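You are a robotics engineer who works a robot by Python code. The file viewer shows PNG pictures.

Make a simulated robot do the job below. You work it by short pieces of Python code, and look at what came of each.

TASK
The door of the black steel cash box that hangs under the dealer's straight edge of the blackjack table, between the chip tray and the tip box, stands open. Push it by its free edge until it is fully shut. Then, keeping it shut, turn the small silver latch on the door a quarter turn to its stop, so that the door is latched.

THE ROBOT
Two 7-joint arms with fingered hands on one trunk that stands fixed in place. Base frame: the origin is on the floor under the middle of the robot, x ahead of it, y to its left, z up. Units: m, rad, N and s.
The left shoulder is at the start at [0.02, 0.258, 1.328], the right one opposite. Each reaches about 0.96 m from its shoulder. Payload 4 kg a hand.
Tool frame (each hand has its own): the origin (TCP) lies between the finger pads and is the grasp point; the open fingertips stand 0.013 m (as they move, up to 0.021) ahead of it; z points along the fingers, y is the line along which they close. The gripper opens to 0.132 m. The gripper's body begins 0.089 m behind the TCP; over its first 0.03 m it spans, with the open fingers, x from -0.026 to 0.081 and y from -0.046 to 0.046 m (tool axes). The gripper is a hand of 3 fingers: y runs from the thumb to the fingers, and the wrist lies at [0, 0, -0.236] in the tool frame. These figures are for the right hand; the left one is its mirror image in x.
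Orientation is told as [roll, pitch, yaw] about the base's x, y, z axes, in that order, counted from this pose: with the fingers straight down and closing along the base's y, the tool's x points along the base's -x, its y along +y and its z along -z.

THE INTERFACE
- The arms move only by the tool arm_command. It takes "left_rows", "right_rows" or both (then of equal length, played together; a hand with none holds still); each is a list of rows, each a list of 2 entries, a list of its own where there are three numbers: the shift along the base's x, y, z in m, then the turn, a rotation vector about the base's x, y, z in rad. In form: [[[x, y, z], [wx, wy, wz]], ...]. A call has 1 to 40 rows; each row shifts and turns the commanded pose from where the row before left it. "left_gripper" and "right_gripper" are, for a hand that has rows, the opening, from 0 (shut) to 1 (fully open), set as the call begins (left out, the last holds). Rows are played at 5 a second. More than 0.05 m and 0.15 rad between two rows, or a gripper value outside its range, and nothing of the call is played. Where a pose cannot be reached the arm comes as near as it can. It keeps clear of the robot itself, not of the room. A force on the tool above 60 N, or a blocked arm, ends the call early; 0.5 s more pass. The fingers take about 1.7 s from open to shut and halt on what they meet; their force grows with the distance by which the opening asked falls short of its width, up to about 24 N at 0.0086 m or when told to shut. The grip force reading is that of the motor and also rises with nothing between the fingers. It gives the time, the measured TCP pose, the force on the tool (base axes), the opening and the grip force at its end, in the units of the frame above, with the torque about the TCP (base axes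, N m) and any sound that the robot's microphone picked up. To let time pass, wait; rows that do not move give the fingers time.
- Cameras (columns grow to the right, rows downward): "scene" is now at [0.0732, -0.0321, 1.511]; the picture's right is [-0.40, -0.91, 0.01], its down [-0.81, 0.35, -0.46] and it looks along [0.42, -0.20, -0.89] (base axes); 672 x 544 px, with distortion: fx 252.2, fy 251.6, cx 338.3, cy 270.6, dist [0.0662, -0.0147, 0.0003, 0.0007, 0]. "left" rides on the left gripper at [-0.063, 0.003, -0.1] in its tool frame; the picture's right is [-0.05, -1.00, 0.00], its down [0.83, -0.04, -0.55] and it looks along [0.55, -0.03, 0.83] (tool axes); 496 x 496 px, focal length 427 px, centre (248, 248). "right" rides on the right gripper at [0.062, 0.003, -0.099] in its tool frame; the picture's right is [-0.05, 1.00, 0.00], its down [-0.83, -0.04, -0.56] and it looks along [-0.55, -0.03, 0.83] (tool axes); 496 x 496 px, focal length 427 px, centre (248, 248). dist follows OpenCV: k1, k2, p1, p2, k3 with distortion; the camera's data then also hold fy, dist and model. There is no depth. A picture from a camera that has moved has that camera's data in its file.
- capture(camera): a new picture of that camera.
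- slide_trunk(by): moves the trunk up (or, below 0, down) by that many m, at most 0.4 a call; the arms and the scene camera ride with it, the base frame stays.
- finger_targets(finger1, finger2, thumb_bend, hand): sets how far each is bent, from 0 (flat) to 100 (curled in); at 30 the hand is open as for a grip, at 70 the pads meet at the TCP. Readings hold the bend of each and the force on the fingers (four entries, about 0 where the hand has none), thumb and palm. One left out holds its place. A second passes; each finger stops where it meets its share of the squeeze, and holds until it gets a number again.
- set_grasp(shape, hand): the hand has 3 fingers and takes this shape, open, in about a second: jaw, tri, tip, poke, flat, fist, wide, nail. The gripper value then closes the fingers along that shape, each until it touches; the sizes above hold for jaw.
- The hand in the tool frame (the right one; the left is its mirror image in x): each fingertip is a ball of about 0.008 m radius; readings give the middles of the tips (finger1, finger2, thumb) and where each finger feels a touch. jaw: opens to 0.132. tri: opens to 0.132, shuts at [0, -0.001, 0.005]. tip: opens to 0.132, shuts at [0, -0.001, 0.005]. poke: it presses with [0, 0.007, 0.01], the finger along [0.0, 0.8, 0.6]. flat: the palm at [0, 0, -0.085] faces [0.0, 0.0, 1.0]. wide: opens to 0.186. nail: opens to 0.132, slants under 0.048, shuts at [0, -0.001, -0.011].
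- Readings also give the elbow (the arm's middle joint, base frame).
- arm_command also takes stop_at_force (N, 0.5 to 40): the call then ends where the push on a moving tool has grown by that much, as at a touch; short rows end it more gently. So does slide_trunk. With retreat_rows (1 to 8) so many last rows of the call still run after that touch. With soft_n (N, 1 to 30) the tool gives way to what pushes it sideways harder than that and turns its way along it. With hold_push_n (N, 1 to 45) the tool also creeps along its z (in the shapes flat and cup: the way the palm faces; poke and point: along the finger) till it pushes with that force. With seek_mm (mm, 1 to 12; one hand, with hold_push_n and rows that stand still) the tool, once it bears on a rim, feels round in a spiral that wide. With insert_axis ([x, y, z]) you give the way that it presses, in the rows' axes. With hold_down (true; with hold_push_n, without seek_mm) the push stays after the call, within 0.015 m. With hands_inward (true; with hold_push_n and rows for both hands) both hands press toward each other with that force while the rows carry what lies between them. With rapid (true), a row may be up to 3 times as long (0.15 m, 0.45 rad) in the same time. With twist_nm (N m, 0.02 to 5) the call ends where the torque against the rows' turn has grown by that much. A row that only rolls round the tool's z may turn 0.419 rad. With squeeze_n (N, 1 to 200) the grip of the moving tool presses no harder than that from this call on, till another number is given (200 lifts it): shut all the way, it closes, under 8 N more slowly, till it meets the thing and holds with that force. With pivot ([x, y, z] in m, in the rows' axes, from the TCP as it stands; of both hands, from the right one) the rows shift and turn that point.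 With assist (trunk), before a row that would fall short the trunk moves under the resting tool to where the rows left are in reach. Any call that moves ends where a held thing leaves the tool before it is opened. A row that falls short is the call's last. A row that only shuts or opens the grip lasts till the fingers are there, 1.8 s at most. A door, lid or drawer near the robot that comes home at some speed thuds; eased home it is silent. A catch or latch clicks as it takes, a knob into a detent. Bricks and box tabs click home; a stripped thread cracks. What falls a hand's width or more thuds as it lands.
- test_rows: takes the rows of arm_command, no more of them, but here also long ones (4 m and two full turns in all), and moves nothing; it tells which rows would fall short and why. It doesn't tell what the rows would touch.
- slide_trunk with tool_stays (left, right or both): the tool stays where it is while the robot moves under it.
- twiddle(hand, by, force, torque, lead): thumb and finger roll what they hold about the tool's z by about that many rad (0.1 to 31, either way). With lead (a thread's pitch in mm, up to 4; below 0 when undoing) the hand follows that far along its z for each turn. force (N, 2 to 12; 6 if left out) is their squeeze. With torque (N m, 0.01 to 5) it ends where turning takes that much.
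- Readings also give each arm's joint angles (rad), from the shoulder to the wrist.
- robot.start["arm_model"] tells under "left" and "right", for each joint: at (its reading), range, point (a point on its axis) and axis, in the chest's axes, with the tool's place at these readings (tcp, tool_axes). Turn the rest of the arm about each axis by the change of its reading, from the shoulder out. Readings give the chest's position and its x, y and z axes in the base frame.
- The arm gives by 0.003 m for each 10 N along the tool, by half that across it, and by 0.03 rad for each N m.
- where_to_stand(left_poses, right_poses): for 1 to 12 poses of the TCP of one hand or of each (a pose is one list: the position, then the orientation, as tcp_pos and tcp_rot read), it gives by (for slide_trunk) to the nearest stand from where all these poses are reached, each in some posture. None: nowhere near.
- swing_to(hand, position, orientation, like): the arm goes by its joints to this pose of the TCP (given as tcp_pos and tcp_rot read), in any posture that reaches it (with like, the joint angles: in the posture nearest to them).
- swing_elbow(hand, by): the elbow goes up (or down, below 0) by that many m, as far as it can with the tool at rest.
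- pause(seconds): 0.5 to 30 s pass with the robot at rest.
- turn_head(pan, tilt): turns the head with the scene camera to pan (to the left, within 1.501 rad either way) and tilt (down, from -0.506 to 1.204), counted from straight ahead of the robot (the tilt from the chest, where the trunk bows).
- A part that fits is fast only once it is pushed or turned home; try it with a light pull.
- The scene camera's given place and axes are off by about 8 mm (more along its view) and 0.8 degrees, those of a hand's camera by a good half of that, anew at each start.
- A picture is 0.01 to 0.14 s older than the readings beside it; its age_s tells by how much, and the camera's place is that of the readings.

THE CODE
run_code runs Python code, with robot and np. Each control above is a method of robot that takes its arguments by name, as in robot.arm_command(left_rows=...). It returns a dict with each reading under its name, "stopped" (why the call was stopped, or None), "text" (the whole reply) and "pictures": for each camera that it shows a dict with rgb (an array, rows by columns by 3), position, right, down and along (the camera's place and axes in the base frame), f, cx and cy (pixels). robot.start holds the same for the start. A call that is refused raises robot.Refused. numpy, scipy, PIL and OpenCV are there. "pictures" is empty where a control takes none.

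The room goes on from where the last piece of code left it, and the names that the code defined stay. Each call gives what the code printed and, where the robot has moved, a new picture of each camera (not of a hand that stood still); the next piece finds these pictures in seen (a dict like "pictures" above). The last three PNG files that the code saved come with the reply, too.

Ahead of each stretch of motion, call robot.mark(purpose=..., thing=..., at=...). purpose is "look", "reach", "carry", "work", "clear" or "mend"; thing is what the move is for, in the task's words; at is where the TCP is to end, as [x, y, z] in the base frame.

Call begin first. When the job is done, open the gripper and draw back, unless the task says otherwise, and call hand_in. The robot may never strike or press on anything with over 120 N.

Request:
begin()

```text
The code runs in /workdir/runs/start0.
time_s: 0.0
left_tcp_pos: [0.3338, -0.0584, 0.7361]
left_tcp_rot: [0.002, 0.001, 0.0]
left_wrist_force: [0.9, 0.8, 0.2]
left_moment: [0.01, -0.01, -0.01]
left_opening: 0.132
left_grasp_force: 0.1
left_shape: jaw
left_bend: [30.0, 30.0, 30.0]
left_finger forces: [0.0, 0.1, 0.0, 0.1, 0.1, 0.1]
left_fingertips: [[-0.012, 0.0742, 0.0057], [0.0121, 0.0747, 0.0058], [0.0003, -0.0744, 0.0037]]
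left_joint angles: [0.072, -0.105, -0.906, 1.496, -0.033, -1.6, 2.48]
left_elbow: [0.0552, 0.1974, 0.9923]
right_tcp_pos: [0.3956, -0.5654, 0.7307]
right_tcp_rot: [0.0, 0.002, 0.002]
right_wrist_force: [0.5, 0.3, -0.2]
right_moment: [0.0, -0.03, 0.01]
right_opening: 0.132
right_grasp_force: 0.1
right_shape: jaw
right_bend: [30.0, 30.0, 30.0]
right_finger forces: [0.0, 0.0, 0.0, 0.0, 0.0, 0.0]
right_fingertips: [[0.0123, 0.0733, 0.0045], [-0.012, 0.0735, 0.005], [-0.0008, -0.0749, 0.0034]]
right_joint angles: [-0.037, 0.757, -0.138, 1.473, 0.757, -1.339, -1.538]
right_elbow: [0.0341, -0.489, 1.077]
trunk travel left (down, up): [-0.354, 0.107]
chest position: [-0.0179, -0.003, 1.3286]
chest axes: [[0.9995, 0.0003, -0.0326], [-0.0002, 1.0, 0.0022], [0.0326, -0.0022, 0.9995]]
head pan, tilt: [-0.417, 1.059]
at 0 s; pictures: scene, right, left
```

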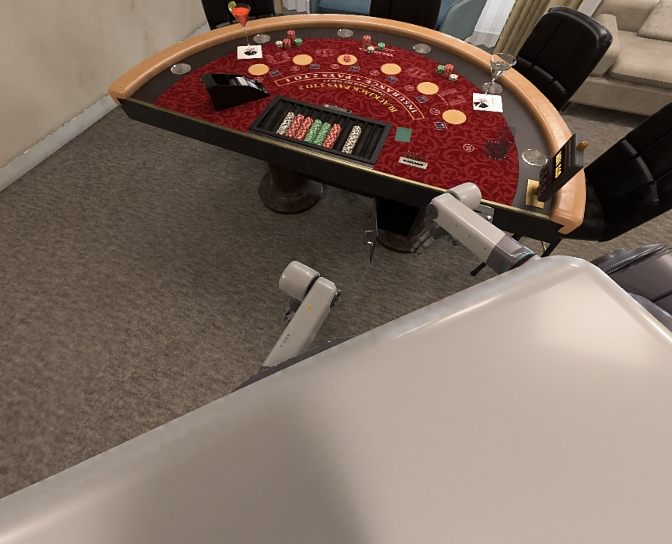

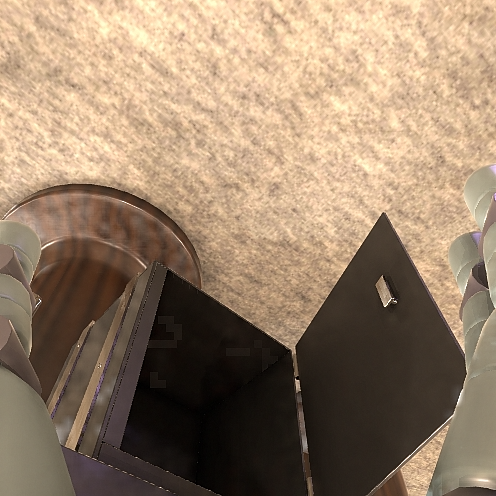

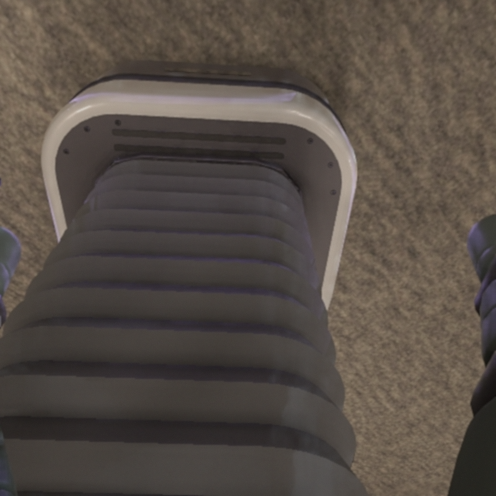

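```python
from PIL import Image
import cv2, json
S=robot.start
print(S.keys())
for k,p in S['pictures'].items():
    print(k,{a:(b if a!='rgb' else b.shape) for a,b in p.items()})
print(S['arm_model'])
sc=S['pictures']['scene']['rgb']
Image.fromarray(sc[150:310,320:520]).resize((1200,960),Image.LANCZOS).save('a.png')
r=S['pictures']['right']['rgb']
g=(255*(r/255.)**0.55).astype(np.uint8)
Image.fromarray(g).resize((992,992),Image.LANCZOS).save('b.png')
```

```text
dict_keys(['stopped', 'text', 'time_s', 'left_tcp_pos', 'left_tcp_rot', 'left_wrist_force', 'left_moment', 'left_opening', 'left_grasp_force', 'left_shape', 'left_bend', 'left_finger forces', 'left_fingertips', 'left_joint angles', 'left_elbow', 'right_tcp_pos', 'right_tcp_rot', 'right_wrist_force', 'right_moment', 'right_opening', 'right_grasp_force', 'right_shape', 'right_bend', 'right_finger forces', 'right_fingertips', 'right_joint angles', 'right_elbow', 'trunk travel left (down, up)', 'chest position', 'chest axes', 'head pan, tilt', 'pictures', 'arm_model'])
scene {'position': array([ 0.0732, -0.0321,  1.511 ]), 'right': array([-0.4043, -0.9145,  0.0112]), 'down': array([-0.8131,  0.3539, -0.4622]), 'along': array([ 0.4188, -0.196 , -0.8867]), 'f': 252.2, 'cx': 338.3, 'cy': 270.6, 'fy': 251.6, 'dist': array([ 0.0662, -0.0147,  0.0003,  0.0007,  0.    ]), 'model': 'radial', 'age_s': 0.032, 'rgb': (544, 672, 3)}
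right {'position': array([ 0.3341, -0.561 ,  0.83  ]), 'right': array([ 4.970e-02,  9.987e-01, -3.000e-04]), 'down': array([ 0.8316, -0.0413,  0.5538]), 'along': array([ 0.5531, -0.0278, -0.8326]), 'f': 426.9, 'cx': 248.0, 'cy': 248.0, 'age_s': 0.042, 'rgb': (496, 496, 3)}
left {'position': array([ 0.3955, -0.0567,  0.8366]), 'right': array([ 0.0519, -0.9986, -0.0015]), 'down': array([-0.8301, -0.0439,  0.5559]), 'along': array([-0.5552, -0.0276, -0.8312]), 'f': 426.9, 'cx': 248.0, 'cy': 248.0, 'age_s': 0.046, 'rgb': (496, 496, 3)}
{'left': {'at': [0.07086, -0.10385, -0.90617, 1.49592, -0.03229, -1.60099, 2.48011], 'range': [[-1.15192, 2.96706], [-0.40143, 2.56563], [-2.56563, 2.56563], [0.03491, 2.51327], [-2.86234, 2.86234], [-2.00713, 2.00713], [-3.00197, 3.00197]], 'point': [[0.0382, 0.1876, 0.0004], [0.0382, 0.2612, 0.0003], [0.0455, 0.2504, -0.1008], [0.0818, 0.2005, -0.3326], [0.1556, 0.1051, -0.3577], [0.3622, -0.0545, -0.3426], [0.364, -0.0547, -0.3976]], 'axis': [[-0.0001, -1.0, 0.0022], [0.9974, 0.0001, 0.0722], [-0.0718, 0.1059, 0.9918], [-0.7898, -0.6133, 0.0083], [-0.6128, 0.7884, -0.0532], [-0.7885, -0.6145, -0.024], [-0.0331, 0.0034, 0.9994]], 'slides': [False, False, False, False, False, False, False], 'tcp': [0.37, -0.0553, -0.5789], 'tool_axes': [[-0.9995, -0.0002, -0.0331], [-0.0001, 1.0, -0.0034], [0.0331, -0.0034, -0.9994]]}, 'right': {'at': [-0.03578, 0.75712, -0.1384, 1.47376, 0.75677, -1.33867, -1.53746], 'range': [[-1.15192, 2.96706], [-0.40143, 2.56563], [-2.56563, 2.56563], [0.03491, 2.51327], [-2.86234, 2.86234], [-2.00713, 2.00713], [-3.00197, 3.00197]], 'point': [[0.0381, -0.1817, 0.0012], [0.0381, -0.2552, 0.0014], [0.0356, -0.3253, -0.0724], [0.0607, -0.4859, -0.2488], [0.1736, -0.5039, -0.2949], [0.4239, -0.5607, -0.3448], [0.4257, -0.5609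, -0.3998]], 'axis': [[-0.0001, -1.0, 0.0022], [-0.9994, 0.0002, 0.0345], [-0.0251, -0.6884, -0.7249], [0.1612, -0.7184, 0.6767], [0.9795, 0.0327, -0.1987], [0.0344, -0.9994, 0.0052], [0.0323, -0.0041, -0.9995]], 'slides': [False, False, False, False, False, False, False], 'tcp': [0.4315, -0.5617, -0.5811], 'tool_axes': [[-0.9995, -0.0013, -0.0323], [-0.0012, 1.0, -0.0042], [0.0323, -0.0041, -0.9995]]}}
at 0 s; pictures: a.png, b.png
```

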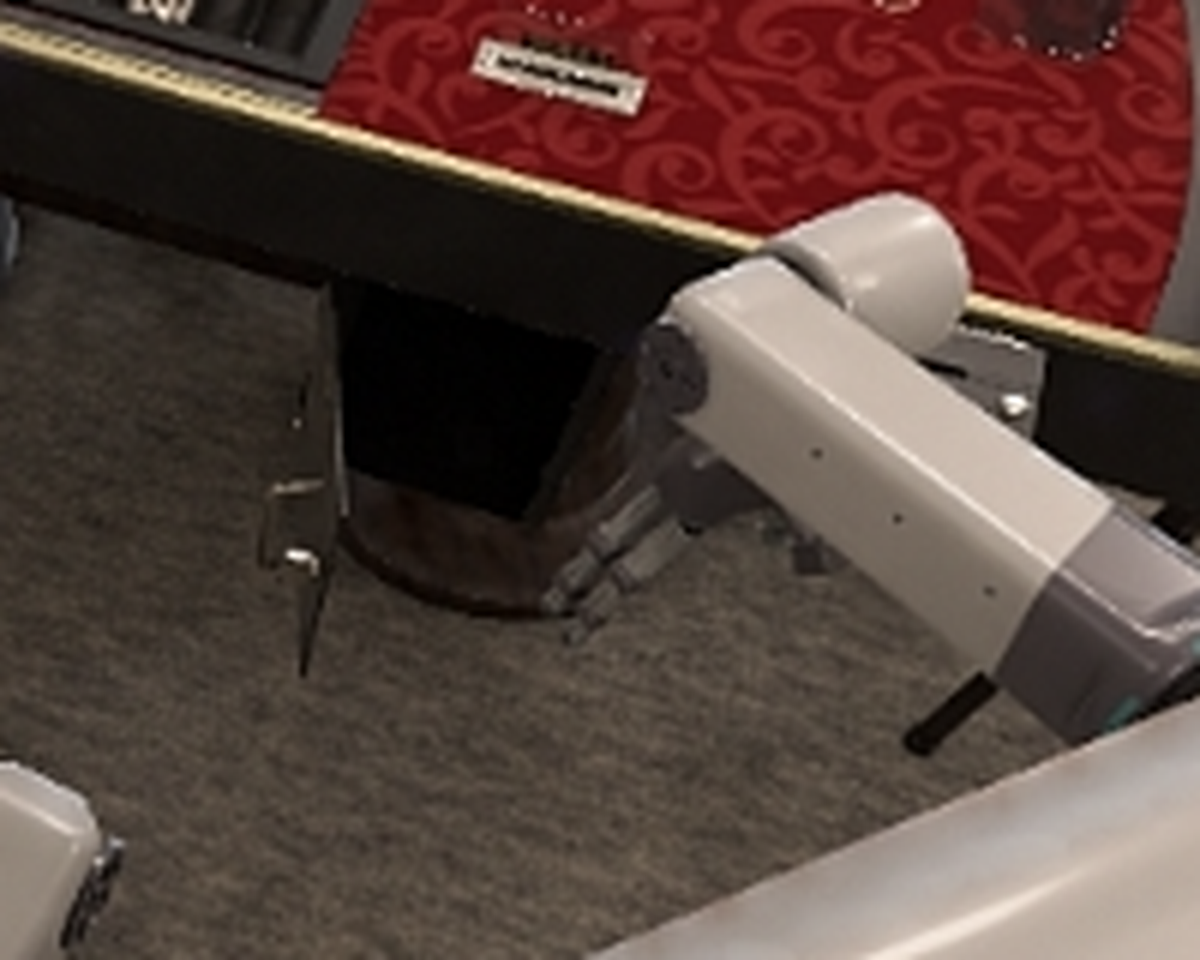

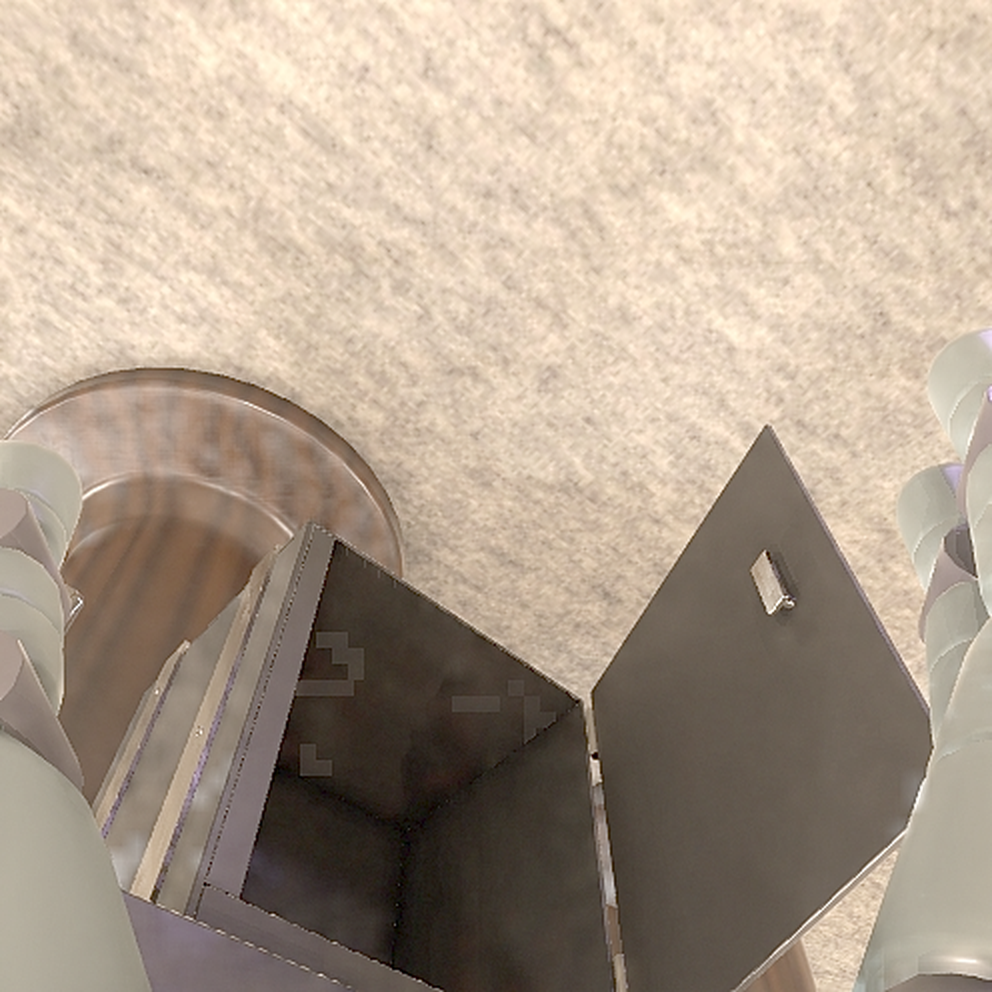

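```python
def ray(p,u,v):
    if 'dist' in p:
        K=np.array([[p['f'],0,p['cx']],[0,p['fy'],p['cy']],[0,0,1]])
        x,y=cv2.undistortPoints(np.array([[[u,v]]],float),K,np.array(p['dist']))[0,0]
    else:
        x,y=(u-p['cx'])/p['f'],(v-p['cy'])/p['f']
    d=x*np.array(p['right'])+y*np.array(p['down'])+np.array(p['along'])
    return np.array(p['position']),d/np.linalg.norm(d)
def proj(p,X):
    d=np.array(X)-p['position']
    c=np.array([d@p['right'],d@p['down'],d@p['along']])
    if 'dist' in p:
        K=np.array([[p['f'],0,p['cx']],[0,p['fy'],p['cy']],[0,0,1]])
        return cv2.projectPoints(c[None],np.zeros(3),np.zeros(3),K,np.array(p['dist']))[0][0,0]
    return np.array([p['cx']+p['f']*c[0]/c[2],p['cy']+p['f']*c[1]/c[2]])
def tri(*obs):
    A=np.zeros((3,3));b=np.zeros(3);R=[]
    for p,u,v in obs:
        o,d=ray(p,u,v);M=np.eye(3)-np.outer(d,d);A+=M;b+=M@o;R.append((o,M))
    X=np.linalg.solve(A,b)
    return X,[float(np.linalg.norm(M@(X-o))) for o,M in R]
def onz(p,u,v,z):
    o,d=ray(p,u,v);return o+d*(z-o[2])/d[2]
def onplane(p,u,v,P,n):
    o,d=ray(p,u,v);return o+d*((np.array(P)-o)@n)/(d@n)
np.set_printoptions(precision=4,suppress=True)
P0=S['pictures'];s0=P0['scene'];r0=P0['right']
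print('door bottom free',tri((s0,370.2,263),(r0,383.5,212.5)))
print('box bottom right',tri((s0,407.8,236.7),(r0,156.5,261.5)))
print('hinge bottom',tri((s0,377,226.7),(r0,294,348)))
def crop(p,box,k,name,gam=0.6):
    im=p['rgb'][box[1]:box[3],box[0]:box[2]]
    g=(255*(im/255.)**gam).astype(np.uint8)
    Image.fromarray(g).resize((im.shape[1]*k,im.shape[0]*k),Image.BICUBIC).save(name)
caps=[robot.capture(camera='scene')['pictures']['scene'] for i in range(6)]
avg=dict(caps[0]);avg['rgb']=np.mean([c['rgb'] for c in caps],0)
crop(avg,(350,185,430,275),12,'a.png',0.5)
crop(r0,(340,200,480,400),6,'b.png',0.6)
crop(s0,(90,0,630,290),2,'c.png',0.8)
```

```text
door bottom free (array([ 0.5577, -0.4298,  0.4359]), [0.00045777338748186584, 0.00045777338748190265])
box bottom right (array([ 0.6239, -0.6853,  0.4197]), [0.0031694714243751696, 0.0031694714243749524])
hinge bottom (array([ 0.6971, -0.5296,  0.4966]), [0.004410146583298782, 0.0044101465832988365])
at 0 s; pictures: a.png, b.png, c.png
```

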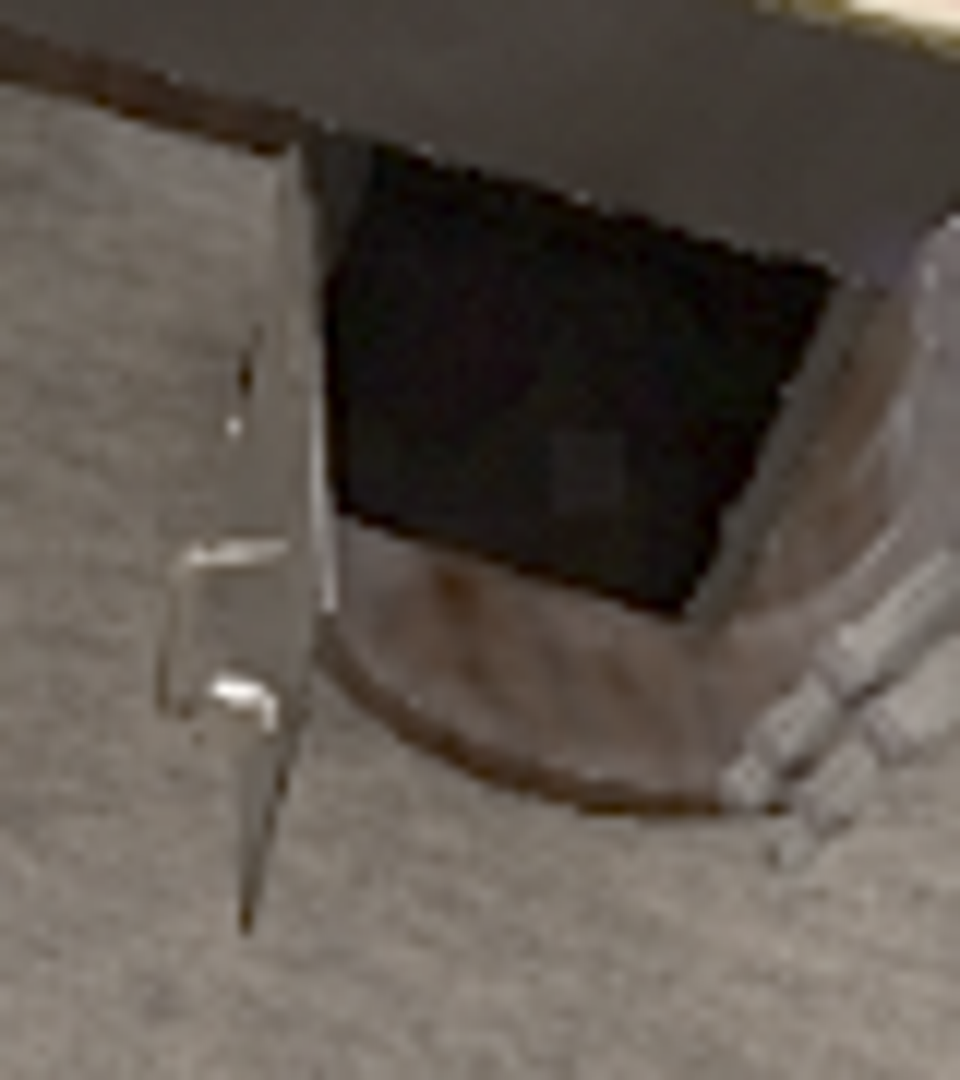

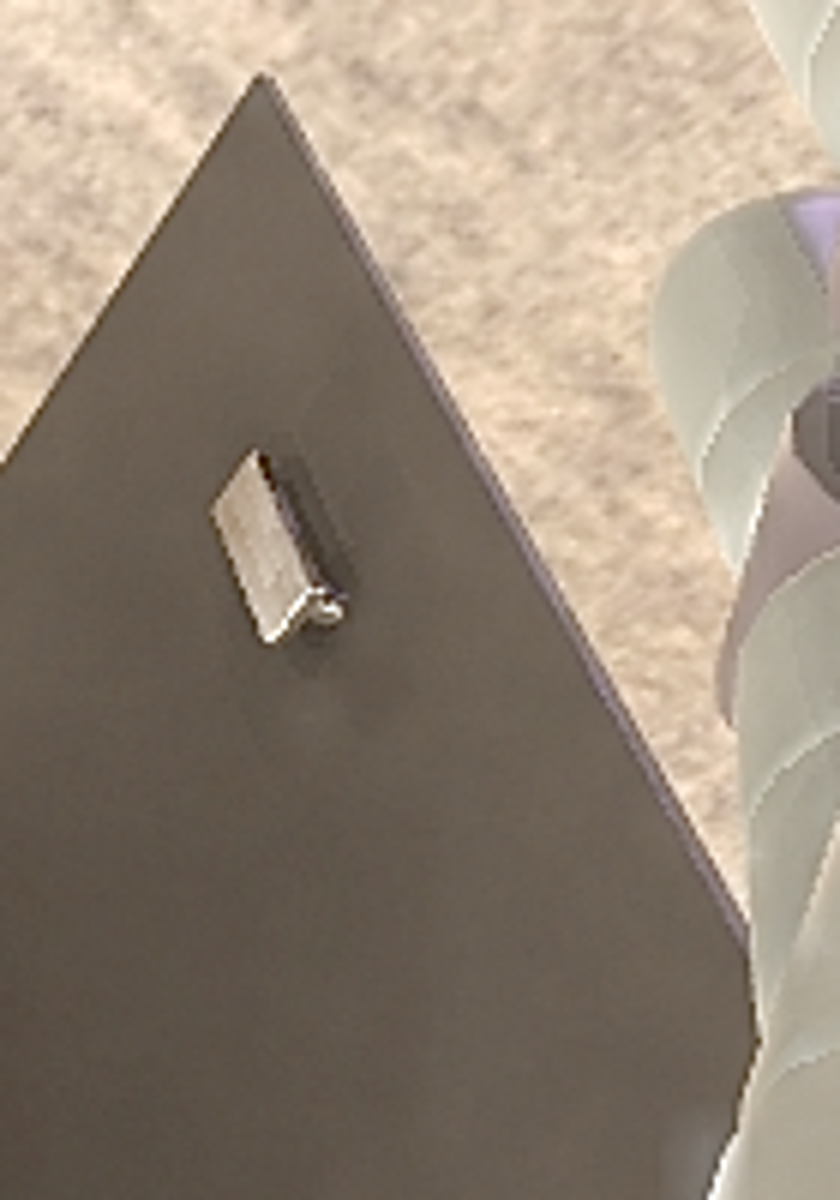

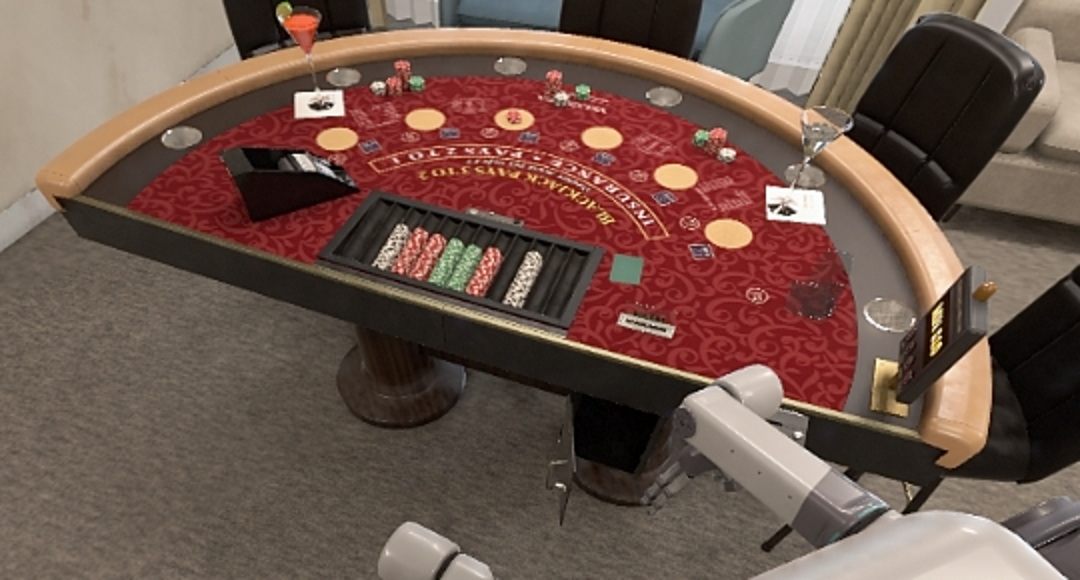

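```python
for z in (0.41,0.42,0.43,0.44,0.45):
    a=onz(r0,383.5,212.5,z);h=onz(r0,295.5,346,z);b=onz(r0,156.5,261.5,z);h2=onz(r0,290,350,z)
    print(z,a,h,b,h2,np.linalg.norm(a-h),np.linalg.norm(b-h),np.degrees(np.arctan2(*(a-h)[[1,0]])),np.degrees(np.arctan2(*(b-h2)[[1,0]])))
    print('   scene',proj(s0,a),proj(s0,h),proj(s0,b))
# table edge
for z in (0.76,0.8,0.85,0.9):
    a=onz(s0,90+64/2,199/2,z);b=onz(s0,90+920/2,437/2,z);print(z,a,b,np.degrees(np.arctan2(*(b-a)[[1,0]])))
crop(r0,(40,240,340,496),4,'b.png',0.6)
crop(r0,(280,330,496,496),5,'a.png',0.6)
crop(avg,(420,170,540,290),8,'c.png',0.6)
```

```text
0.41 [ 0.5729 -0.4211  0.41  ] [ 0.7803 -0.517   0.41  ] [ 0.6272 -0.6863  0.41  ] [ 0.7879 -0.5247  0.41  ] 0.22847207779967352 0.22825150788344586 155.1809474262213 -134.83627691747245
   scene [366.5929 263.5871] [365.1722 226.7485] [407.0397 237.8217]
0.42 [ 0.5673 -0.4245  0.42  ] [ 0.7697 -0.5181  0.42  ] [ 0.6202 -0.6833  0.42  ] [ 0.7771 -0.5255  0.42  ] 0.22303226642349075 0.22281694817193518 155.18094742622128 -134.83627691747247
   scene [367.9364 263.2903] [366.4357 227.0009] [407.7277 237.9155]
0.43 [ 0.5616 -0.4278  0.43  ] [ 0.7591 -0.5191  0.43  ] [ 0.6132 -0.6803  0.43  ] [ 0.7663 -0.5264  0.43  ] 0.21759245504730812 0.2173823884604246 155.1809474262213 -134.83627691747247
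   scene [369.3032 262.9883] [367.7241 227.258 ] [408.4288 238.011 ]
0.44 [ 0.5559 -0.4311  0.44  ] [ 0.7484 -0.5202  0.44  ] [ 0.6063 -0.6774  0.44  ] [ 0.7555 -0.5273  0.44  ] 0.21215264367112535 0.21194782874891402 155.1809474262213 -134.83627691747245
   scene [370.6939 262.6811] [369.0383 227.5201] [409.1436 238.1083]
0.45 [ 0.5502 -0.4345  0.45  ] [ 0.7378 -0.5212  0.45  ] [ 0.5993 -0.6744  0.45  ] [ 0.7447 -0.5281  0.45  ] 0.20671283229494264 0.20651326903740333 155.1809474262213 -134.83627691747247
   scene [372.1093 262.3684] [370.3789 227.7873] [409.8722 238.2075]
0.76 [1.6752 0.3715 0.76  ] [ 0.3167 -0.9924  0.76  ] -134.88730100921103
0.8 [1.5899 0.35   0.8   ] [ 0.3037 -0.9413  0.8   ] -134.88730100921103
0.85 [1.4832 0.3231 0.85  ] [ 0.2875 -0.8773  0.85  ] -134.88730100921103
0.9 [1.3766 0.2962 0.9   ] [ 0.2713 -0.8134  0.9   ] -134.88730100921103
at 0 s; pictures: b.png, a.png, c.png
```

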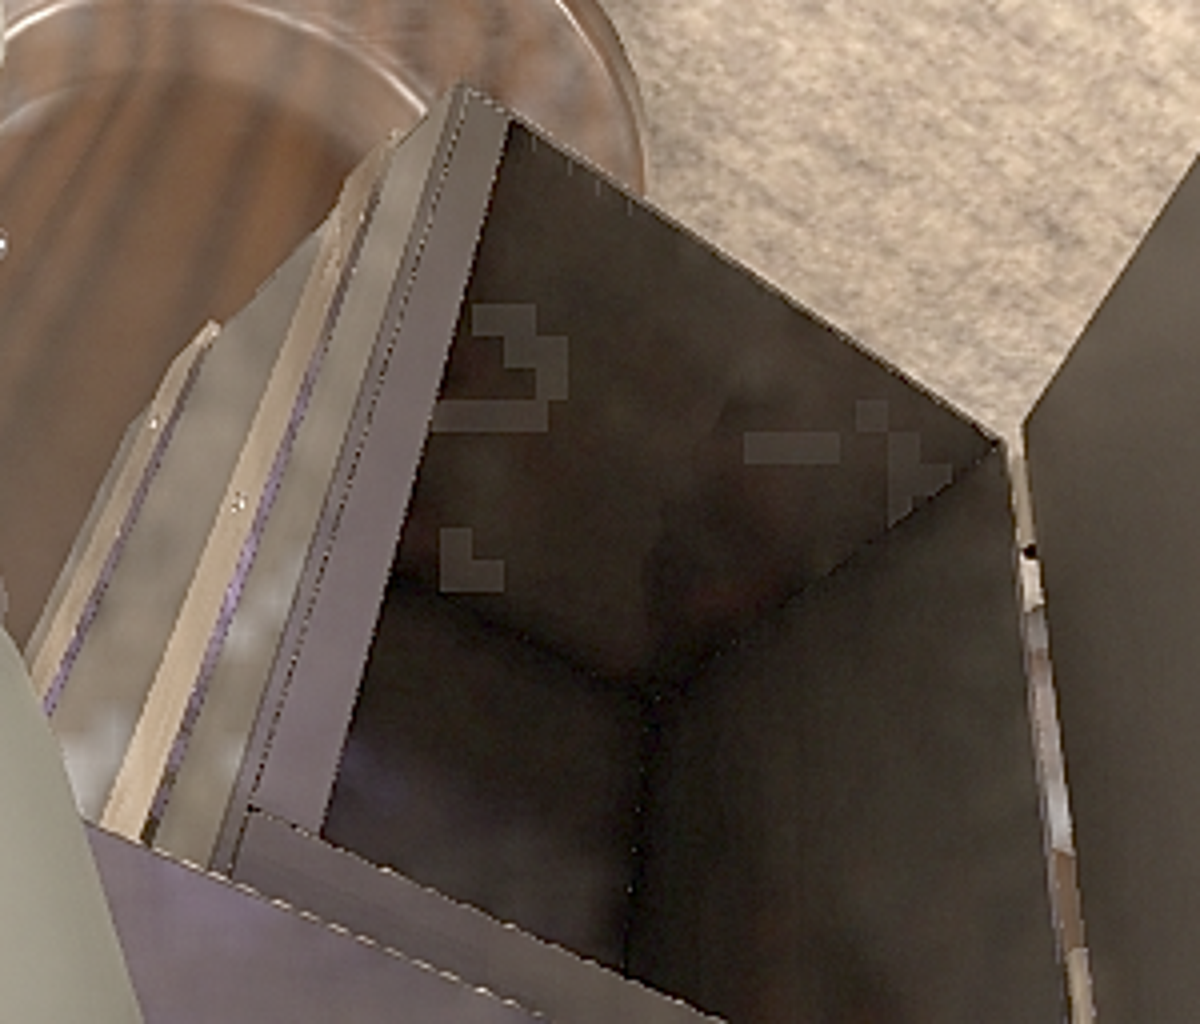

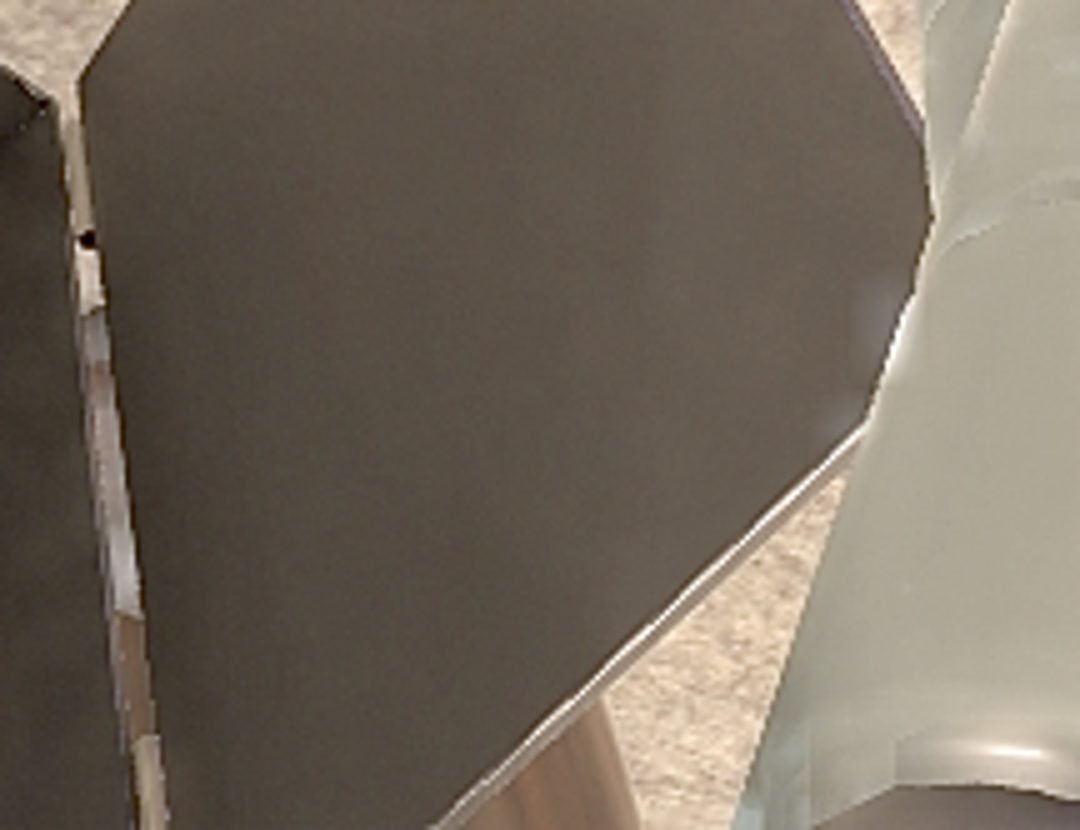

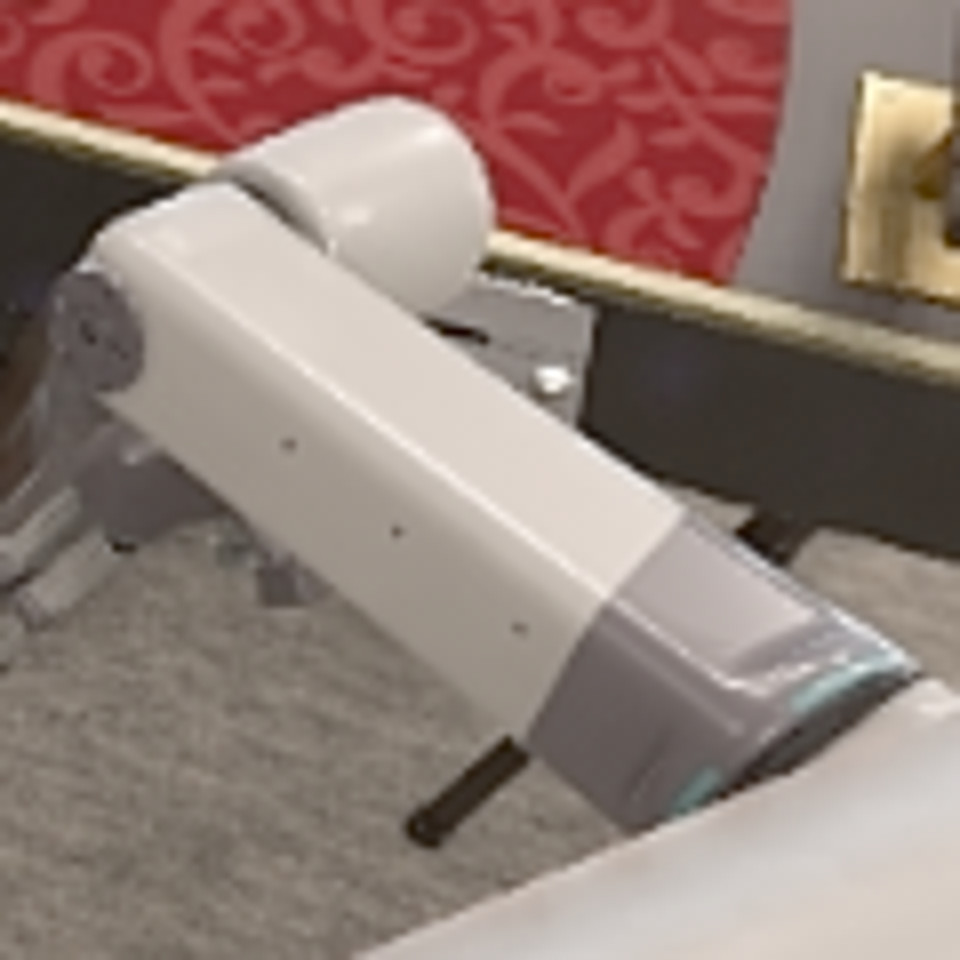

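```python
z0=0.432
a=onz(r0,383.5,212.5,z0);h=onz(r0,295.5,346,z0);b=onz(r0,156.5,261.5,z0)
e=(a-h)/np.linalg.norm(a-h);n=np.array([e[1],-e[0],0]) # outward normal
print('e',e,'n',n)
def dc(X): return np.array([(X-h)@e,(X-h)@n,X[2]])
for nm,(u,v),off in [('top1',(280+865/5,330+425/5),0),('top2',(280+440/5,330+825/5),0),('edge',(464,353),0),('shaft',(340+335/6,200+612/6),0),('cam a',(340+258/6,200+452/6),-0.01),('cam b',(340+212/6,200+515/6),-0.01),('cam c',(340+268/6,200+640/6),-0.01),('cam d',(340+312/6,200+592/6),-0.01)]:
    X=onplane(r0,u,v,h+off*n,n);print(nm,X,dc(X))
nb=np.array([-1,1,0])/2**.5;eb=np.array([-1,-1,0])/2**.5
def bc(X): return np.array([(X-h)@eb,(X-h)@nb,X[2]])
for nm,(u,v) in [('frame top',(40+250/4,240+805/4)),('strip in',(40+322/4,240+835/4)),('strip bottom',(40+512/4,240+120/4)),('apron',(40+232/4,240+875/4))]:
    X=onplane(r0,u,v,b,nb);print(nm,X,bc(X))
for z in (0.6,0.62,0.64,0.66,0.68,0.7):
    print(z,bc(onz(r0,40+90/4,240+822/4,z)),bc(onz(r0,40+540/4,240+1015/4,z)), bc(onz(s0,350+310/12,185+122/12,z)),bc(onz(s0,350+20/12,185+30/12,z)))
for z in (0.74,0.76,0.78,0.8,0.85): print(z,bc(onz(s0,90+920/2,437/2,z)))
im=Image.fromarray((255*(avg['rgb']/255.)**0.5).astype(np.uint8)[185:275,350:430]).resize((960,1080),Image.BICUBIC)
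from PIL import ImageDraw
d=ImageDraw.Draw(im)
top=0.635
pts=[a,h,h+[0,0,top-z0],a+[0,0,top-z0],a]
pp=[tuple((proj(s0,X)+0.5-[350,185])*12) for X in pts]
d.line(pp,fill='red',width=2);im.save('a.png')
```

```text
e [-0.9076  0.4198  0.    ] n [0.4198 0.9076 0.    ]
top1 [ 0.585  -0.4398  0.6587] [0.1894 0.     0.6587]
top2 [ 0.6824 -0.4849  0.6598] [0.0821 0.     0.6598]
edge [ 0.558  -0.4273  0.6308] [ 0.2192 -0.      0.6308]
shaft [ 0.5904 -0.4423  0.5407] [ 0.1835 -0.      0.5407]
cam a [ 0.5796 -0.4484  0.5153] [ 0.1907 -0.01    0.5153]
cam b [ 0.5918 -0.454   0.5153] [ 0.1773 -0.01    0.5153]
cam c [ 0.5907 -0.4535  0.5458] [ 0.1785 -0.01    0.5458]
cam d [ 0.5806 -0.4488  0.5472] [ 0.1896 -0.01    0.5472]
frame top [ 0.6125 -0.679   0.6525] [ 0.215  -0.0108  0.6525]
strip in [ 0.6231 -0.6685  0.6521] [ 0.2001 -0.0108  0.6521]
strip bottom [ 0.6235 -0.6681  0.4334] [ 0.1995 -0.0108  0.4334]
apron [ 0.613  -0.6786  0.6652] [ 0.2144 -0.0108  0.6652]
0.6 [ 0.2056 -0.1248  0.6   ] [ 0.0749 -0.1248  0.6   ] [-0.003  -0.0662  0.6   ] [-0.1278 -0.0704  0.6   ]
0.62 [ 0.2163 -0.0905  0.62  ] [ 0.0969 -0.0905  0.62  ] [ 0.0001 -0.0466  0.62  ] [-0.1219 -0.0507  0.62  ]
0.64 [ 0.2269 -0.0562  0.64  ] [ 0.119  -0.0562  0.64  ] [ 0.0032 -0.027   0.64  ] [-0.1161 -0.031   0.64  ]
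0.66 [ 0.2376 -0.0219  0.66  ] [ 0.141  -0.0219  0.66  ] [ 0.0063 -0.0073  0.66  ] [-0.1102 -0.0113  0.66  ]
0.68 [0.2483 0.0124 0.68  ] [0.1631 0.0124 0.68  ] [0.0094 0.0123 0.68  ] [-0.1044  0.0085  0.68  ]
0.7 [0.259  0.0467 0.7   ] [0.1851 0.0467 0.7   ] [0.0126 0.0319 0.7   ] [-0.0985  0.0282  0.7   ]
0.74 [ 0.6593 -0.0459  0.74  ]
0.76 [ 0.6458 -0.0232  0.76  ]
0.78 [ 0.6323 -0.0005  0.78  ]
0.8 [0.6188 0.0221 0.8   ]
0.85 [0.5851 0.0788 0.85  ]
at 0 s; pictures: a.png
```

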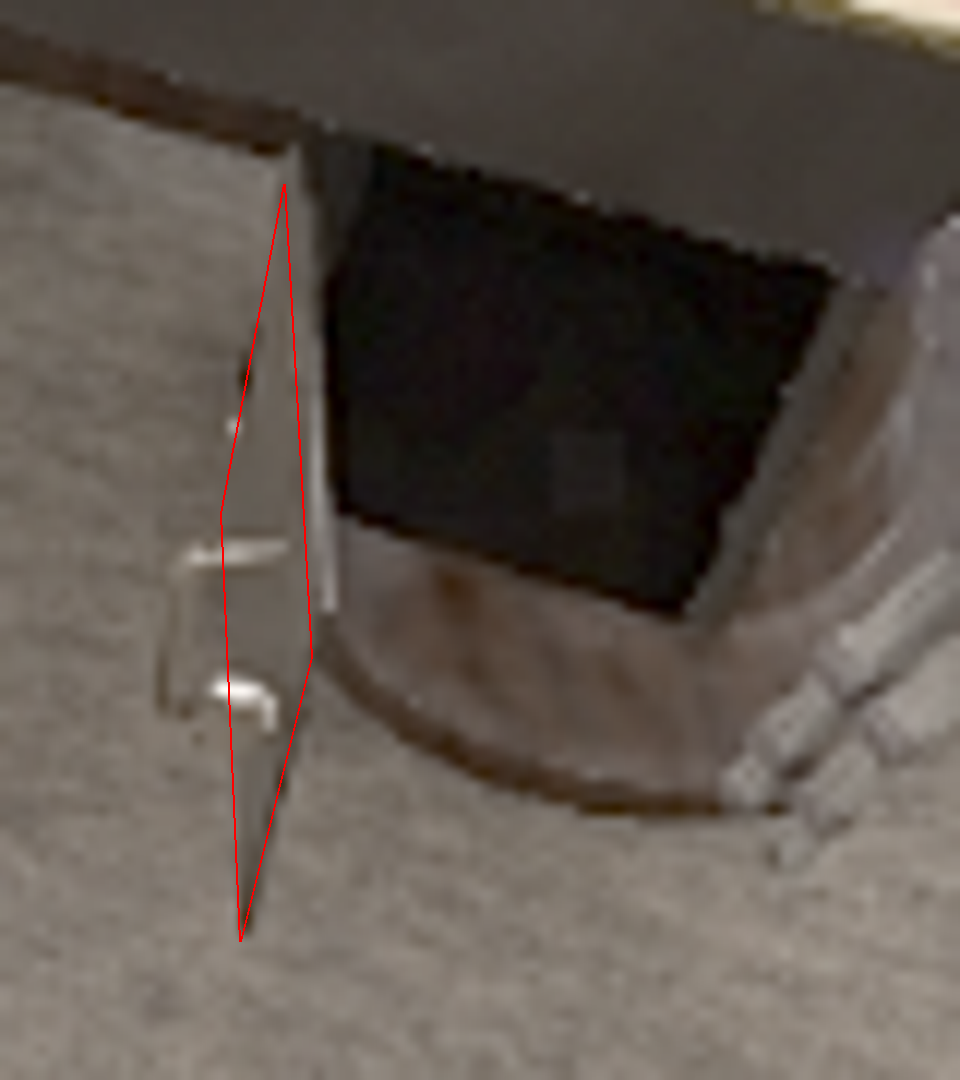

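```python
from scipy.spatial.transform import Rotation as Rot
import warnings; warnings.filterwarnings('ignore')
R0=np.diag([-1.,1,-1])
def rpy2R(r): return Rot.from_euler('xyz',r).as_matrix()@R0
def R2rpy(R): return Rot.from_matrix(R@R0).as_euler('xyz')
def Rt(yaw,down=0,roll=0):
    # tool z along yaw (deg), dipped by down; roll about tool z; roll=0: camera below
    R=Rot.from_euler('xyz',[0,-90+down,yaw],degrees=True).as_matrix()@R0
    return R@Rot.from_euler('z',roll,degrees=True).as_matrix()
def door(ang):
    t=np.radians(-135-ang);e=np.array([np.cos(t),np.sin(t),0]);return e,np.array([e[1],-e[0],0])
H=np.array([h[0],h[1],0])
def dp(ang,r,off,z):
    e,n=door(ang);return H+r*e+off*n+[0,0,z]
print(door(70),door(0))
def pose(p,R): return [float(x) for x in list(p)+list(R2rpy(R))]
for roll in (0,180):
  for dn in (0,15,30):
    ps=[pose(dp(70,0.2,0.05,0.58),Rt(-75,dn,roll)),pose(dp(35,0.2,0.015,0.58),Rt(-60,dn,roll)),pose(dp(0,0.1835,0.012,0.54),Rt(-45,dn,roll)),pose(dp(0,0.1835,0.012,0.54),Rt(-45,dn,roll-90))]
    r=robot.where_to_stand(right_poses=ps);print(roll,dn,r['text'])
```

```text
(array([-0.9063,  0.4226,  0.    ]), array([0.4226, 0.9063, 0.    ])) (array([-0.7071, -0.7071,  0.    ]), array([-0.7071,  0.7071,  0.    ]))
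0 0 by: -0.3
0 15 by: -0.3
0 30 by: -0.3
180 0 by: -0.3
180 15 by: -0.3
180 30 by: -0.3
at 0 s; pictures: scene
```

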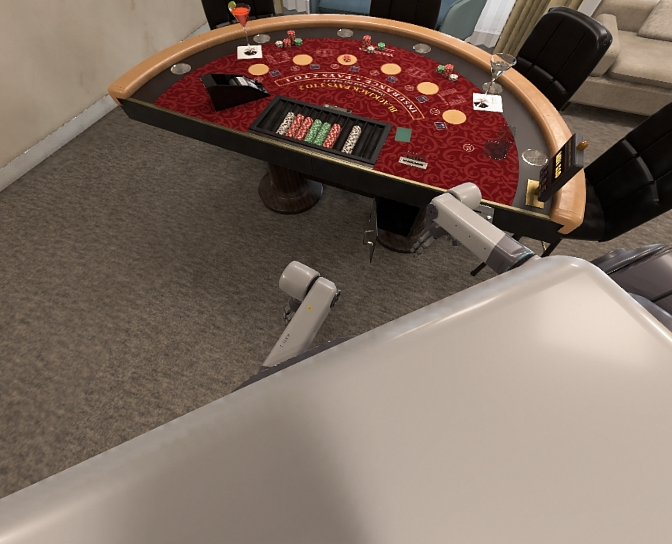

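```python
from scipy.optimize import least_squares
AM=S['arm_model']['right']
def fk(q,cp,cA,M=AM):
    R=np.eye(3);t=np.zeros(3);pts=[]
    for i in range(7):
        p=np.array(M['point'][i]);ax=np.array(M['axis'][i]);ax/=np.linalg.norm(ax)
        pts.append(R@p+t)
        Ri=Rot.from_rotvec(ax*(q[i]-M['at'][i])).as_matrix()
        t=t+R@(p-Ri@p);R=R@Ri
    C=np.array(cA).T
    return C@(R@np.array(M['tcp'])+t)+cp, C@R@np.array(M['tool_axes']).T, [C@p+cp for p in pts]
cp0=np.array(S['chest position']);cA0=S['chest axes']
q0=np.array(S['right_joint angles'])
print(fk(q0,cp0,cA0))
lo,hi=np.array(AM['range']).T
def ik(p,R,q,cp,cA):
    def f(x):
        P,RR,_=fk(x,cp,cA)
        return np.r_[(P-p)*100,Rot.from_matrix(RR@R.T).as_rotvec()*30,(x-q)*0.1]
    s=least_squares(f,np.clip(q,lo+.051,hi-.051),bounds=(lo+.05,hi-.05));return s.x,np.linalg.norm(s.fun[:3])/100,np.linalg.norm(s.fun[3:6])/30
from scipy.spatial.transform import Slerp
def interp(keys,n=6):
    out=[]
    for (p1,R1),(p2,R2) in zip(keys[:-1],keys[1:]):
        sl=Slerp([0,1],Rot.from_matrix([R1,R2]))
        for t in np.arange(1,n+1)/n: out.append((p1+(p2-p1)*t,sl(t).as_matrix()))
    return out
for roll in (0,179,-90,90):
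    cp=cp0+[0,0,-0.32]
    keys=[(np.array(S['right_tcp_pos'])+[0,0,-0.32],rpy2R(S['right_tcp_rot'])),(np.array([0.47,-0.38,0.58]),Rt(-45,10,roll)),(dp(70,0.2,0.05,0.56),Rt(-70,0,roll)),(dp(35,0.2,0.015,0.56),Rt(-58,0,roll)),(dp(0,0.1835,0.012,0.54),Rt(-45,0,roll)),(dp(0,0.1835,0.012,0.54),Rt(-45,0,roll-90))]
    q=q0.copy();print('roll',roll)
    for i,(p,R) in enumerate(interp(keys)):
        q,e1,e2=ik(p,R,q,cp,cA0)
        if i%6==5: print(q.round(2),round(e1,3),round(e2,3),'elbow',fk(q,cp,cA0)[2][3],'wrist',fk(q,cp,cA0)[2][5])
```

```text
(array([ 0.3936, -0.5635,  0.7319]), array([[-1.0001, -0.0012, -0.0021],
       [-0.0012,  1.    , -0.0017],
       [ 0.0021, -0.0018, -1.0001]]), [array([ 0.0203, -0.1847,  1.3282]), array([ 0.0203, -0.2582,  1.3282]), array([ 0.0153, -0.3281,  1.2544]), array([ 0.0344, -0.4883,  1.0768]), array([ 0.1457, -0.5063,  1.0269]), array([ 0.3941, -0.5631,  0.9683]), array([ 0.394 , -0.5632,  0.9133])])
roll 0
[-0.29  0.12 -0.21  1.67 -1.47 -0.99  0.18] 0.0 0.0 elbow [-0.0561 -0.2928  0.6776] wrist [ 0.3054 -0.2154  0.6211]
[ 0.42 -0.06 -0.16  0.68 -1.65 -1.41  0.5 ] 0.0 0.0 elbow [ 0.1782 -0.2315  0.707 ] wrist [ 0.516  -0.1673  0.5601]
[ 0.11  0.25 -0.11  1.08 -1.56 -1.04  0.49] 0.0 0.0 elbow [ 0.0785 -0.3379  0.6817] wrist [ 0.4321 -0.3388  0.5601]
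[ 0.31  0.49 -0.24  0.7  -1.69 -0.75  0.92] 0.0 0.0 elbow [ 0.1325 -0.412   0.7252] wrist [ 0.4516 -0.4734  0.5401]
[ 0.3   0.48 -0.2   0.7  -1.73 -0.74 -0.64] 0.0 0.0 elbow [ 0.1321 -0.409   0.7235] wrist [ 0.4516 -0.4734  0.54  ]
roll 179
[ 0.44  0.87 -1.43  1.74 -0.63 -1.74 -2.55] 0.0 0.0 elbow [ 0.1203 -0.4977  0.787 ] wrist [ 0.3053 -0.2154  0.621 ]
[ 0.69  0.29 -1.36  0.79 -0.47 -1.78 -2.5 ] 0.0 0.0 elbow [ 0.23   -0.3256  0.7478] wrist [ 0.5159 -0.1674  0.56  ]
[ 0.57  0.77 -1.38  1.17 -0.56 -1.56 -2.39] 0.0 0.0 elbow [ 0.1604 -0.4731  0.7834] wrist [ 0.432  -0.3388  0.56  ]
[ 0.66  0.78 -1.49  0.76 -0.72 -1.09 -2.1 ] 0.0 0.0 elbow [ 0.1776 -0.4751  0.7972] wrist [ 0.4515 -0.4735  0.54  ]
[ 0.72  0.51 -2.52  0.08 -0.21 -0.89 -2.95] 0.045 0.22 elbow [ 0.1939 -0.4076  0.7555] wrist [ 0.4383 -0.5371  0.4975]
roll -90
[ 0.01  0.67 -0.84  1.7  -0.96 -1.51 -1.19] 0.0 0.0 elbow [ 0.0349 -0.4519  0.7279] wrist [ 0.3054 -0.2153  0.621 ]
[ 0.53  0.16 -0.84  0.71 -0.97 -1.64 -1.02] 0.0 0.0 elbow [ 0.2004 -0.2906  0.7204] wrist [ 0.516  -0.1673  0.56  ]
[ 0.28  0.61 -0.79  1.11 -0.96 -1.38 -0.97] 0.0 0.0 elbow [ 0.1126 -0.4345  0.7312] wrist [ 0.4321 -0.3388  0.56  ]
[ 0.45  0.69 -0.92  0.72 -1.11 -0.96 -0.61] 0.0 0.0 elbow [ 0.1507 -0.4552  0.7622] wrist [ 0.4516 -0.4734  0.54  ]
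[ 0.49  0.72 -1.04  0.73 -1.02 -0.99 -2.16] 0.0 0.0 elbow [ 0.1558 -0.461   0.7698] wrist [ 0.4515 -0.4735  0.54  ]
roll 90
[-0.31 -0.26  0.11  1.67 -1.85 -0.64  1.79] 0.0 0.0 elbow [-0.0608 -0.1756  0.6873] wrist [ 0.3053 -0.2154  0.6211]
[ 0.42 -0.21  0.23  0.7  -2.06 -1.28  2.1 ] 0.0 0.0 elbow [ 0.1739 -0.1938  0.7106] wrist [ 0.5159 -0.1674  0.5601]
[ 0.12  0.02  0.25  1.09 -1.95 -0.83  2.1 ] 0.0 0.0 elbow [ 0.0813 -0.2729  0.6729] wrist [ 0.432  -0.3388  0.5601]
[ 0.29  0.36  0.11  0.72 -2.07 -0.63  2.54] 0.0 0.0 elbow [ 0.1305 -0.3821  0.7101] wrist [ 0.4515 -0.4735  0.5401]
[ 0.29  0.3   0.27  0.74 -2.26 -0.58  1.01] 0.0 0.0 elbow [ 0.1316 -0.3673  0.7048] wrist [ 0.4516 -0.4734  0.5401]
at 0 s; pictures: none, as the robot has not moved
```

```python
def rows_from(poses,p,R):
    rows=[]
    for P,RR in poses:
        rows.append([[float(x) for x in (P-p)],[float(x) for x in Rot.from_matrix(RR@R.T).as_rotvec()]]);p,R=P,RR
    return rows
def ease(n,k=0.25):
    t=(np.arange(n)+.5)/n;v=np.minimum(1,np.minimum(t,1-t)/k+0.15);return np.cumsum(v)/v.sum()
def line(p1,R1,p2,R2,n,via=None):
    sl=Slerp([0,1],Rot.from_matrix([R1,R2]));out=[]
    for t in np.clip(ease(n),0,1):
        P=p1+(p2-p1)*t if via is None else (1-t)**2*p1+2*t*(1-t)*via+t*t*p2
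        out.append((P,sl(t).as_matrix()))
    return out
def mx(rows): return max(np.linalg.norm(r[0]) for r in rows),max(np.linalg.norm(r[1]) for r in rows)
pc=np.array(S['right_tcp_pos']);Rc=rpy2R(S['right_tcp_rot'])
p1=np.array([0.585,-0.335,0.865]);R1=Rt(-60,8,0)
ps=line(pc,Rc,p1,R1,17,via=np.array([0.48,-0.43,0.76]));rows=rows_from(ps,pc,Rc);print(mx(rows))
print(robot.test_rows(right_rows=rows)['text'])
q=q0.copy()
ql=np.array(S['left_joint angles']);L=fk(ql,cp0,cA0,S['arm_model']['left'])
def segd(a,b,c,d):
    A=a+np.linspace(0,1,30)[:,None]*(b-a);B=c+np.linspace(0,1,30)[:,None]*(d-c);return np.linalg.norm(A[:,None]-B[None],axis=2).min()
for P,RR in ps:
    q,e1,e2=ik(P,RR,q,cp0,cA0);F=fk(q,cp0,cA0)
    print(P,q.round(2),F[2][5],round(min(segd(F[2][3],F[2][5],L[2][5],L[0]),segd(F[0],F[2][5],L[2][5],L[0])),3))
```

```text
(np.float64(0.024284071086768045), np.float64(0.12312713505094532))
every row is in reach
right fingertips at the last pose, as now bent (base frame): [[0.65, -0.299, 0.853], [0.652, -0.302, 0.877], [0.521, -0.374, 0.865]]
[ 0.3988 -0.5602  0.7319] [-0.04  0.75 -0.14  1.49  0.73 -1.32 -1.51] [ 0.3935 -0.5568  0.9682] 0.48
[ 0.405  -0.5506  0.7342] [-0.07  0.73 -0.13  1.54  0.67 -1.29 -1.44] [ 0.3889 -0.5405  0.9698] 0.469
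[ 0.4141 -0.5366  0.7379] [-0.11  0.69 -0.12  1.59  0.57 -1.25 -1.34] [ 0.3827 -0.5162  0.9714] 0.451
[ 0.4263 -0.5185  0.7435] [-0.14  0.64 -0.13  1.65  0.42 -1.2  -1.21] [ 0.3757 -0.4837  0.9718] 0.423
[ 0.439  -0.5004  0.75  ] [-0.16  0.58 -0.14  1.69  0.25 -1.16 -1.09] [ 0.3702 -0.4499  0.9705] 0.392
[ 0.4519 -0.4826  0.7573] [-0.17  0.51 -0.16  1.7   0.06 -1.13 -0.96] [ 0.3668 -0.416   0.9676] 0.359
[ 0.465  -0.4653  0.7654] [-0.16  0.44 -0.19  1.69 -0.12 -1.1  -0.83] [ 0.3657 -0.3821  0.9631] 0.326
[ 0.4784 -0.4484  0.7742] [-0.15  0.37 -0.22  1.67 -0.31 -1.07 -0.7 ] [ 0.367  -0.3485  0.9573] 0.293
[ 0.492  -0.4319  0.7838] [-0.12  0.32 -0.25  1.62 -0.5  -1.06 -0.56] [ 0.371  -0.3156  0.9504] 0.261
[ 0.5057 -0.4158  0.7942] [-0.09  0.27 -0.28  1.56 -0.68 -1.06 -0.4 ] [ 0.3779 -0.2835  0.9427] 0.23
[ 0.5197 -0.4001  0.8054] [-0.05  0.22 -0.32  1.49 -0.84 -1.09 -0.24] [ 0.3876 -0.2524  0.9343] 0.202
[ 0.5339 -0.3849  0.8173] [ 0.01  0.19 -0.36  1.4  -0.98 -1.14 -0.09] [ 0.4004 -0.2226  0.9257] 0.177
[ 0.5483 -0.3701  0.8301] [ 0.08  0.15 -0.4   1.3  -1.1  -1.2   0.05] [ 0.4161 -0.1944  0.9171] 0.155
[ 0.5626 -0.356   0.8432] [ 0.15  0.11 -0.43  1.19 -1.2  -1.27  0.18] [ 0.4343 -0.1686  0.9091] 0.138
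[ 0.5735 -0.3456  0.8536] [ 0.21  0.08 -0.46  1.09 -1.27 -1.33  0.27] [ 0.45   -0.1502  0.9034] 0.127
[ 0.581  -0.3387  0.861 ] [ 0.26  0.06 -0.47  1.02 -1.3  -1.37  0.33] [ 0.4615 -0.1383  0.8998] 0.121
[ 0.585 -0.335  0.865] [ 0.29  0.05 -0.48  0.97 -1.32 -1.4   0.37] [ 0.468  -0.1322  0.898 ] 0.118
at 0 s; pictures: scene
```

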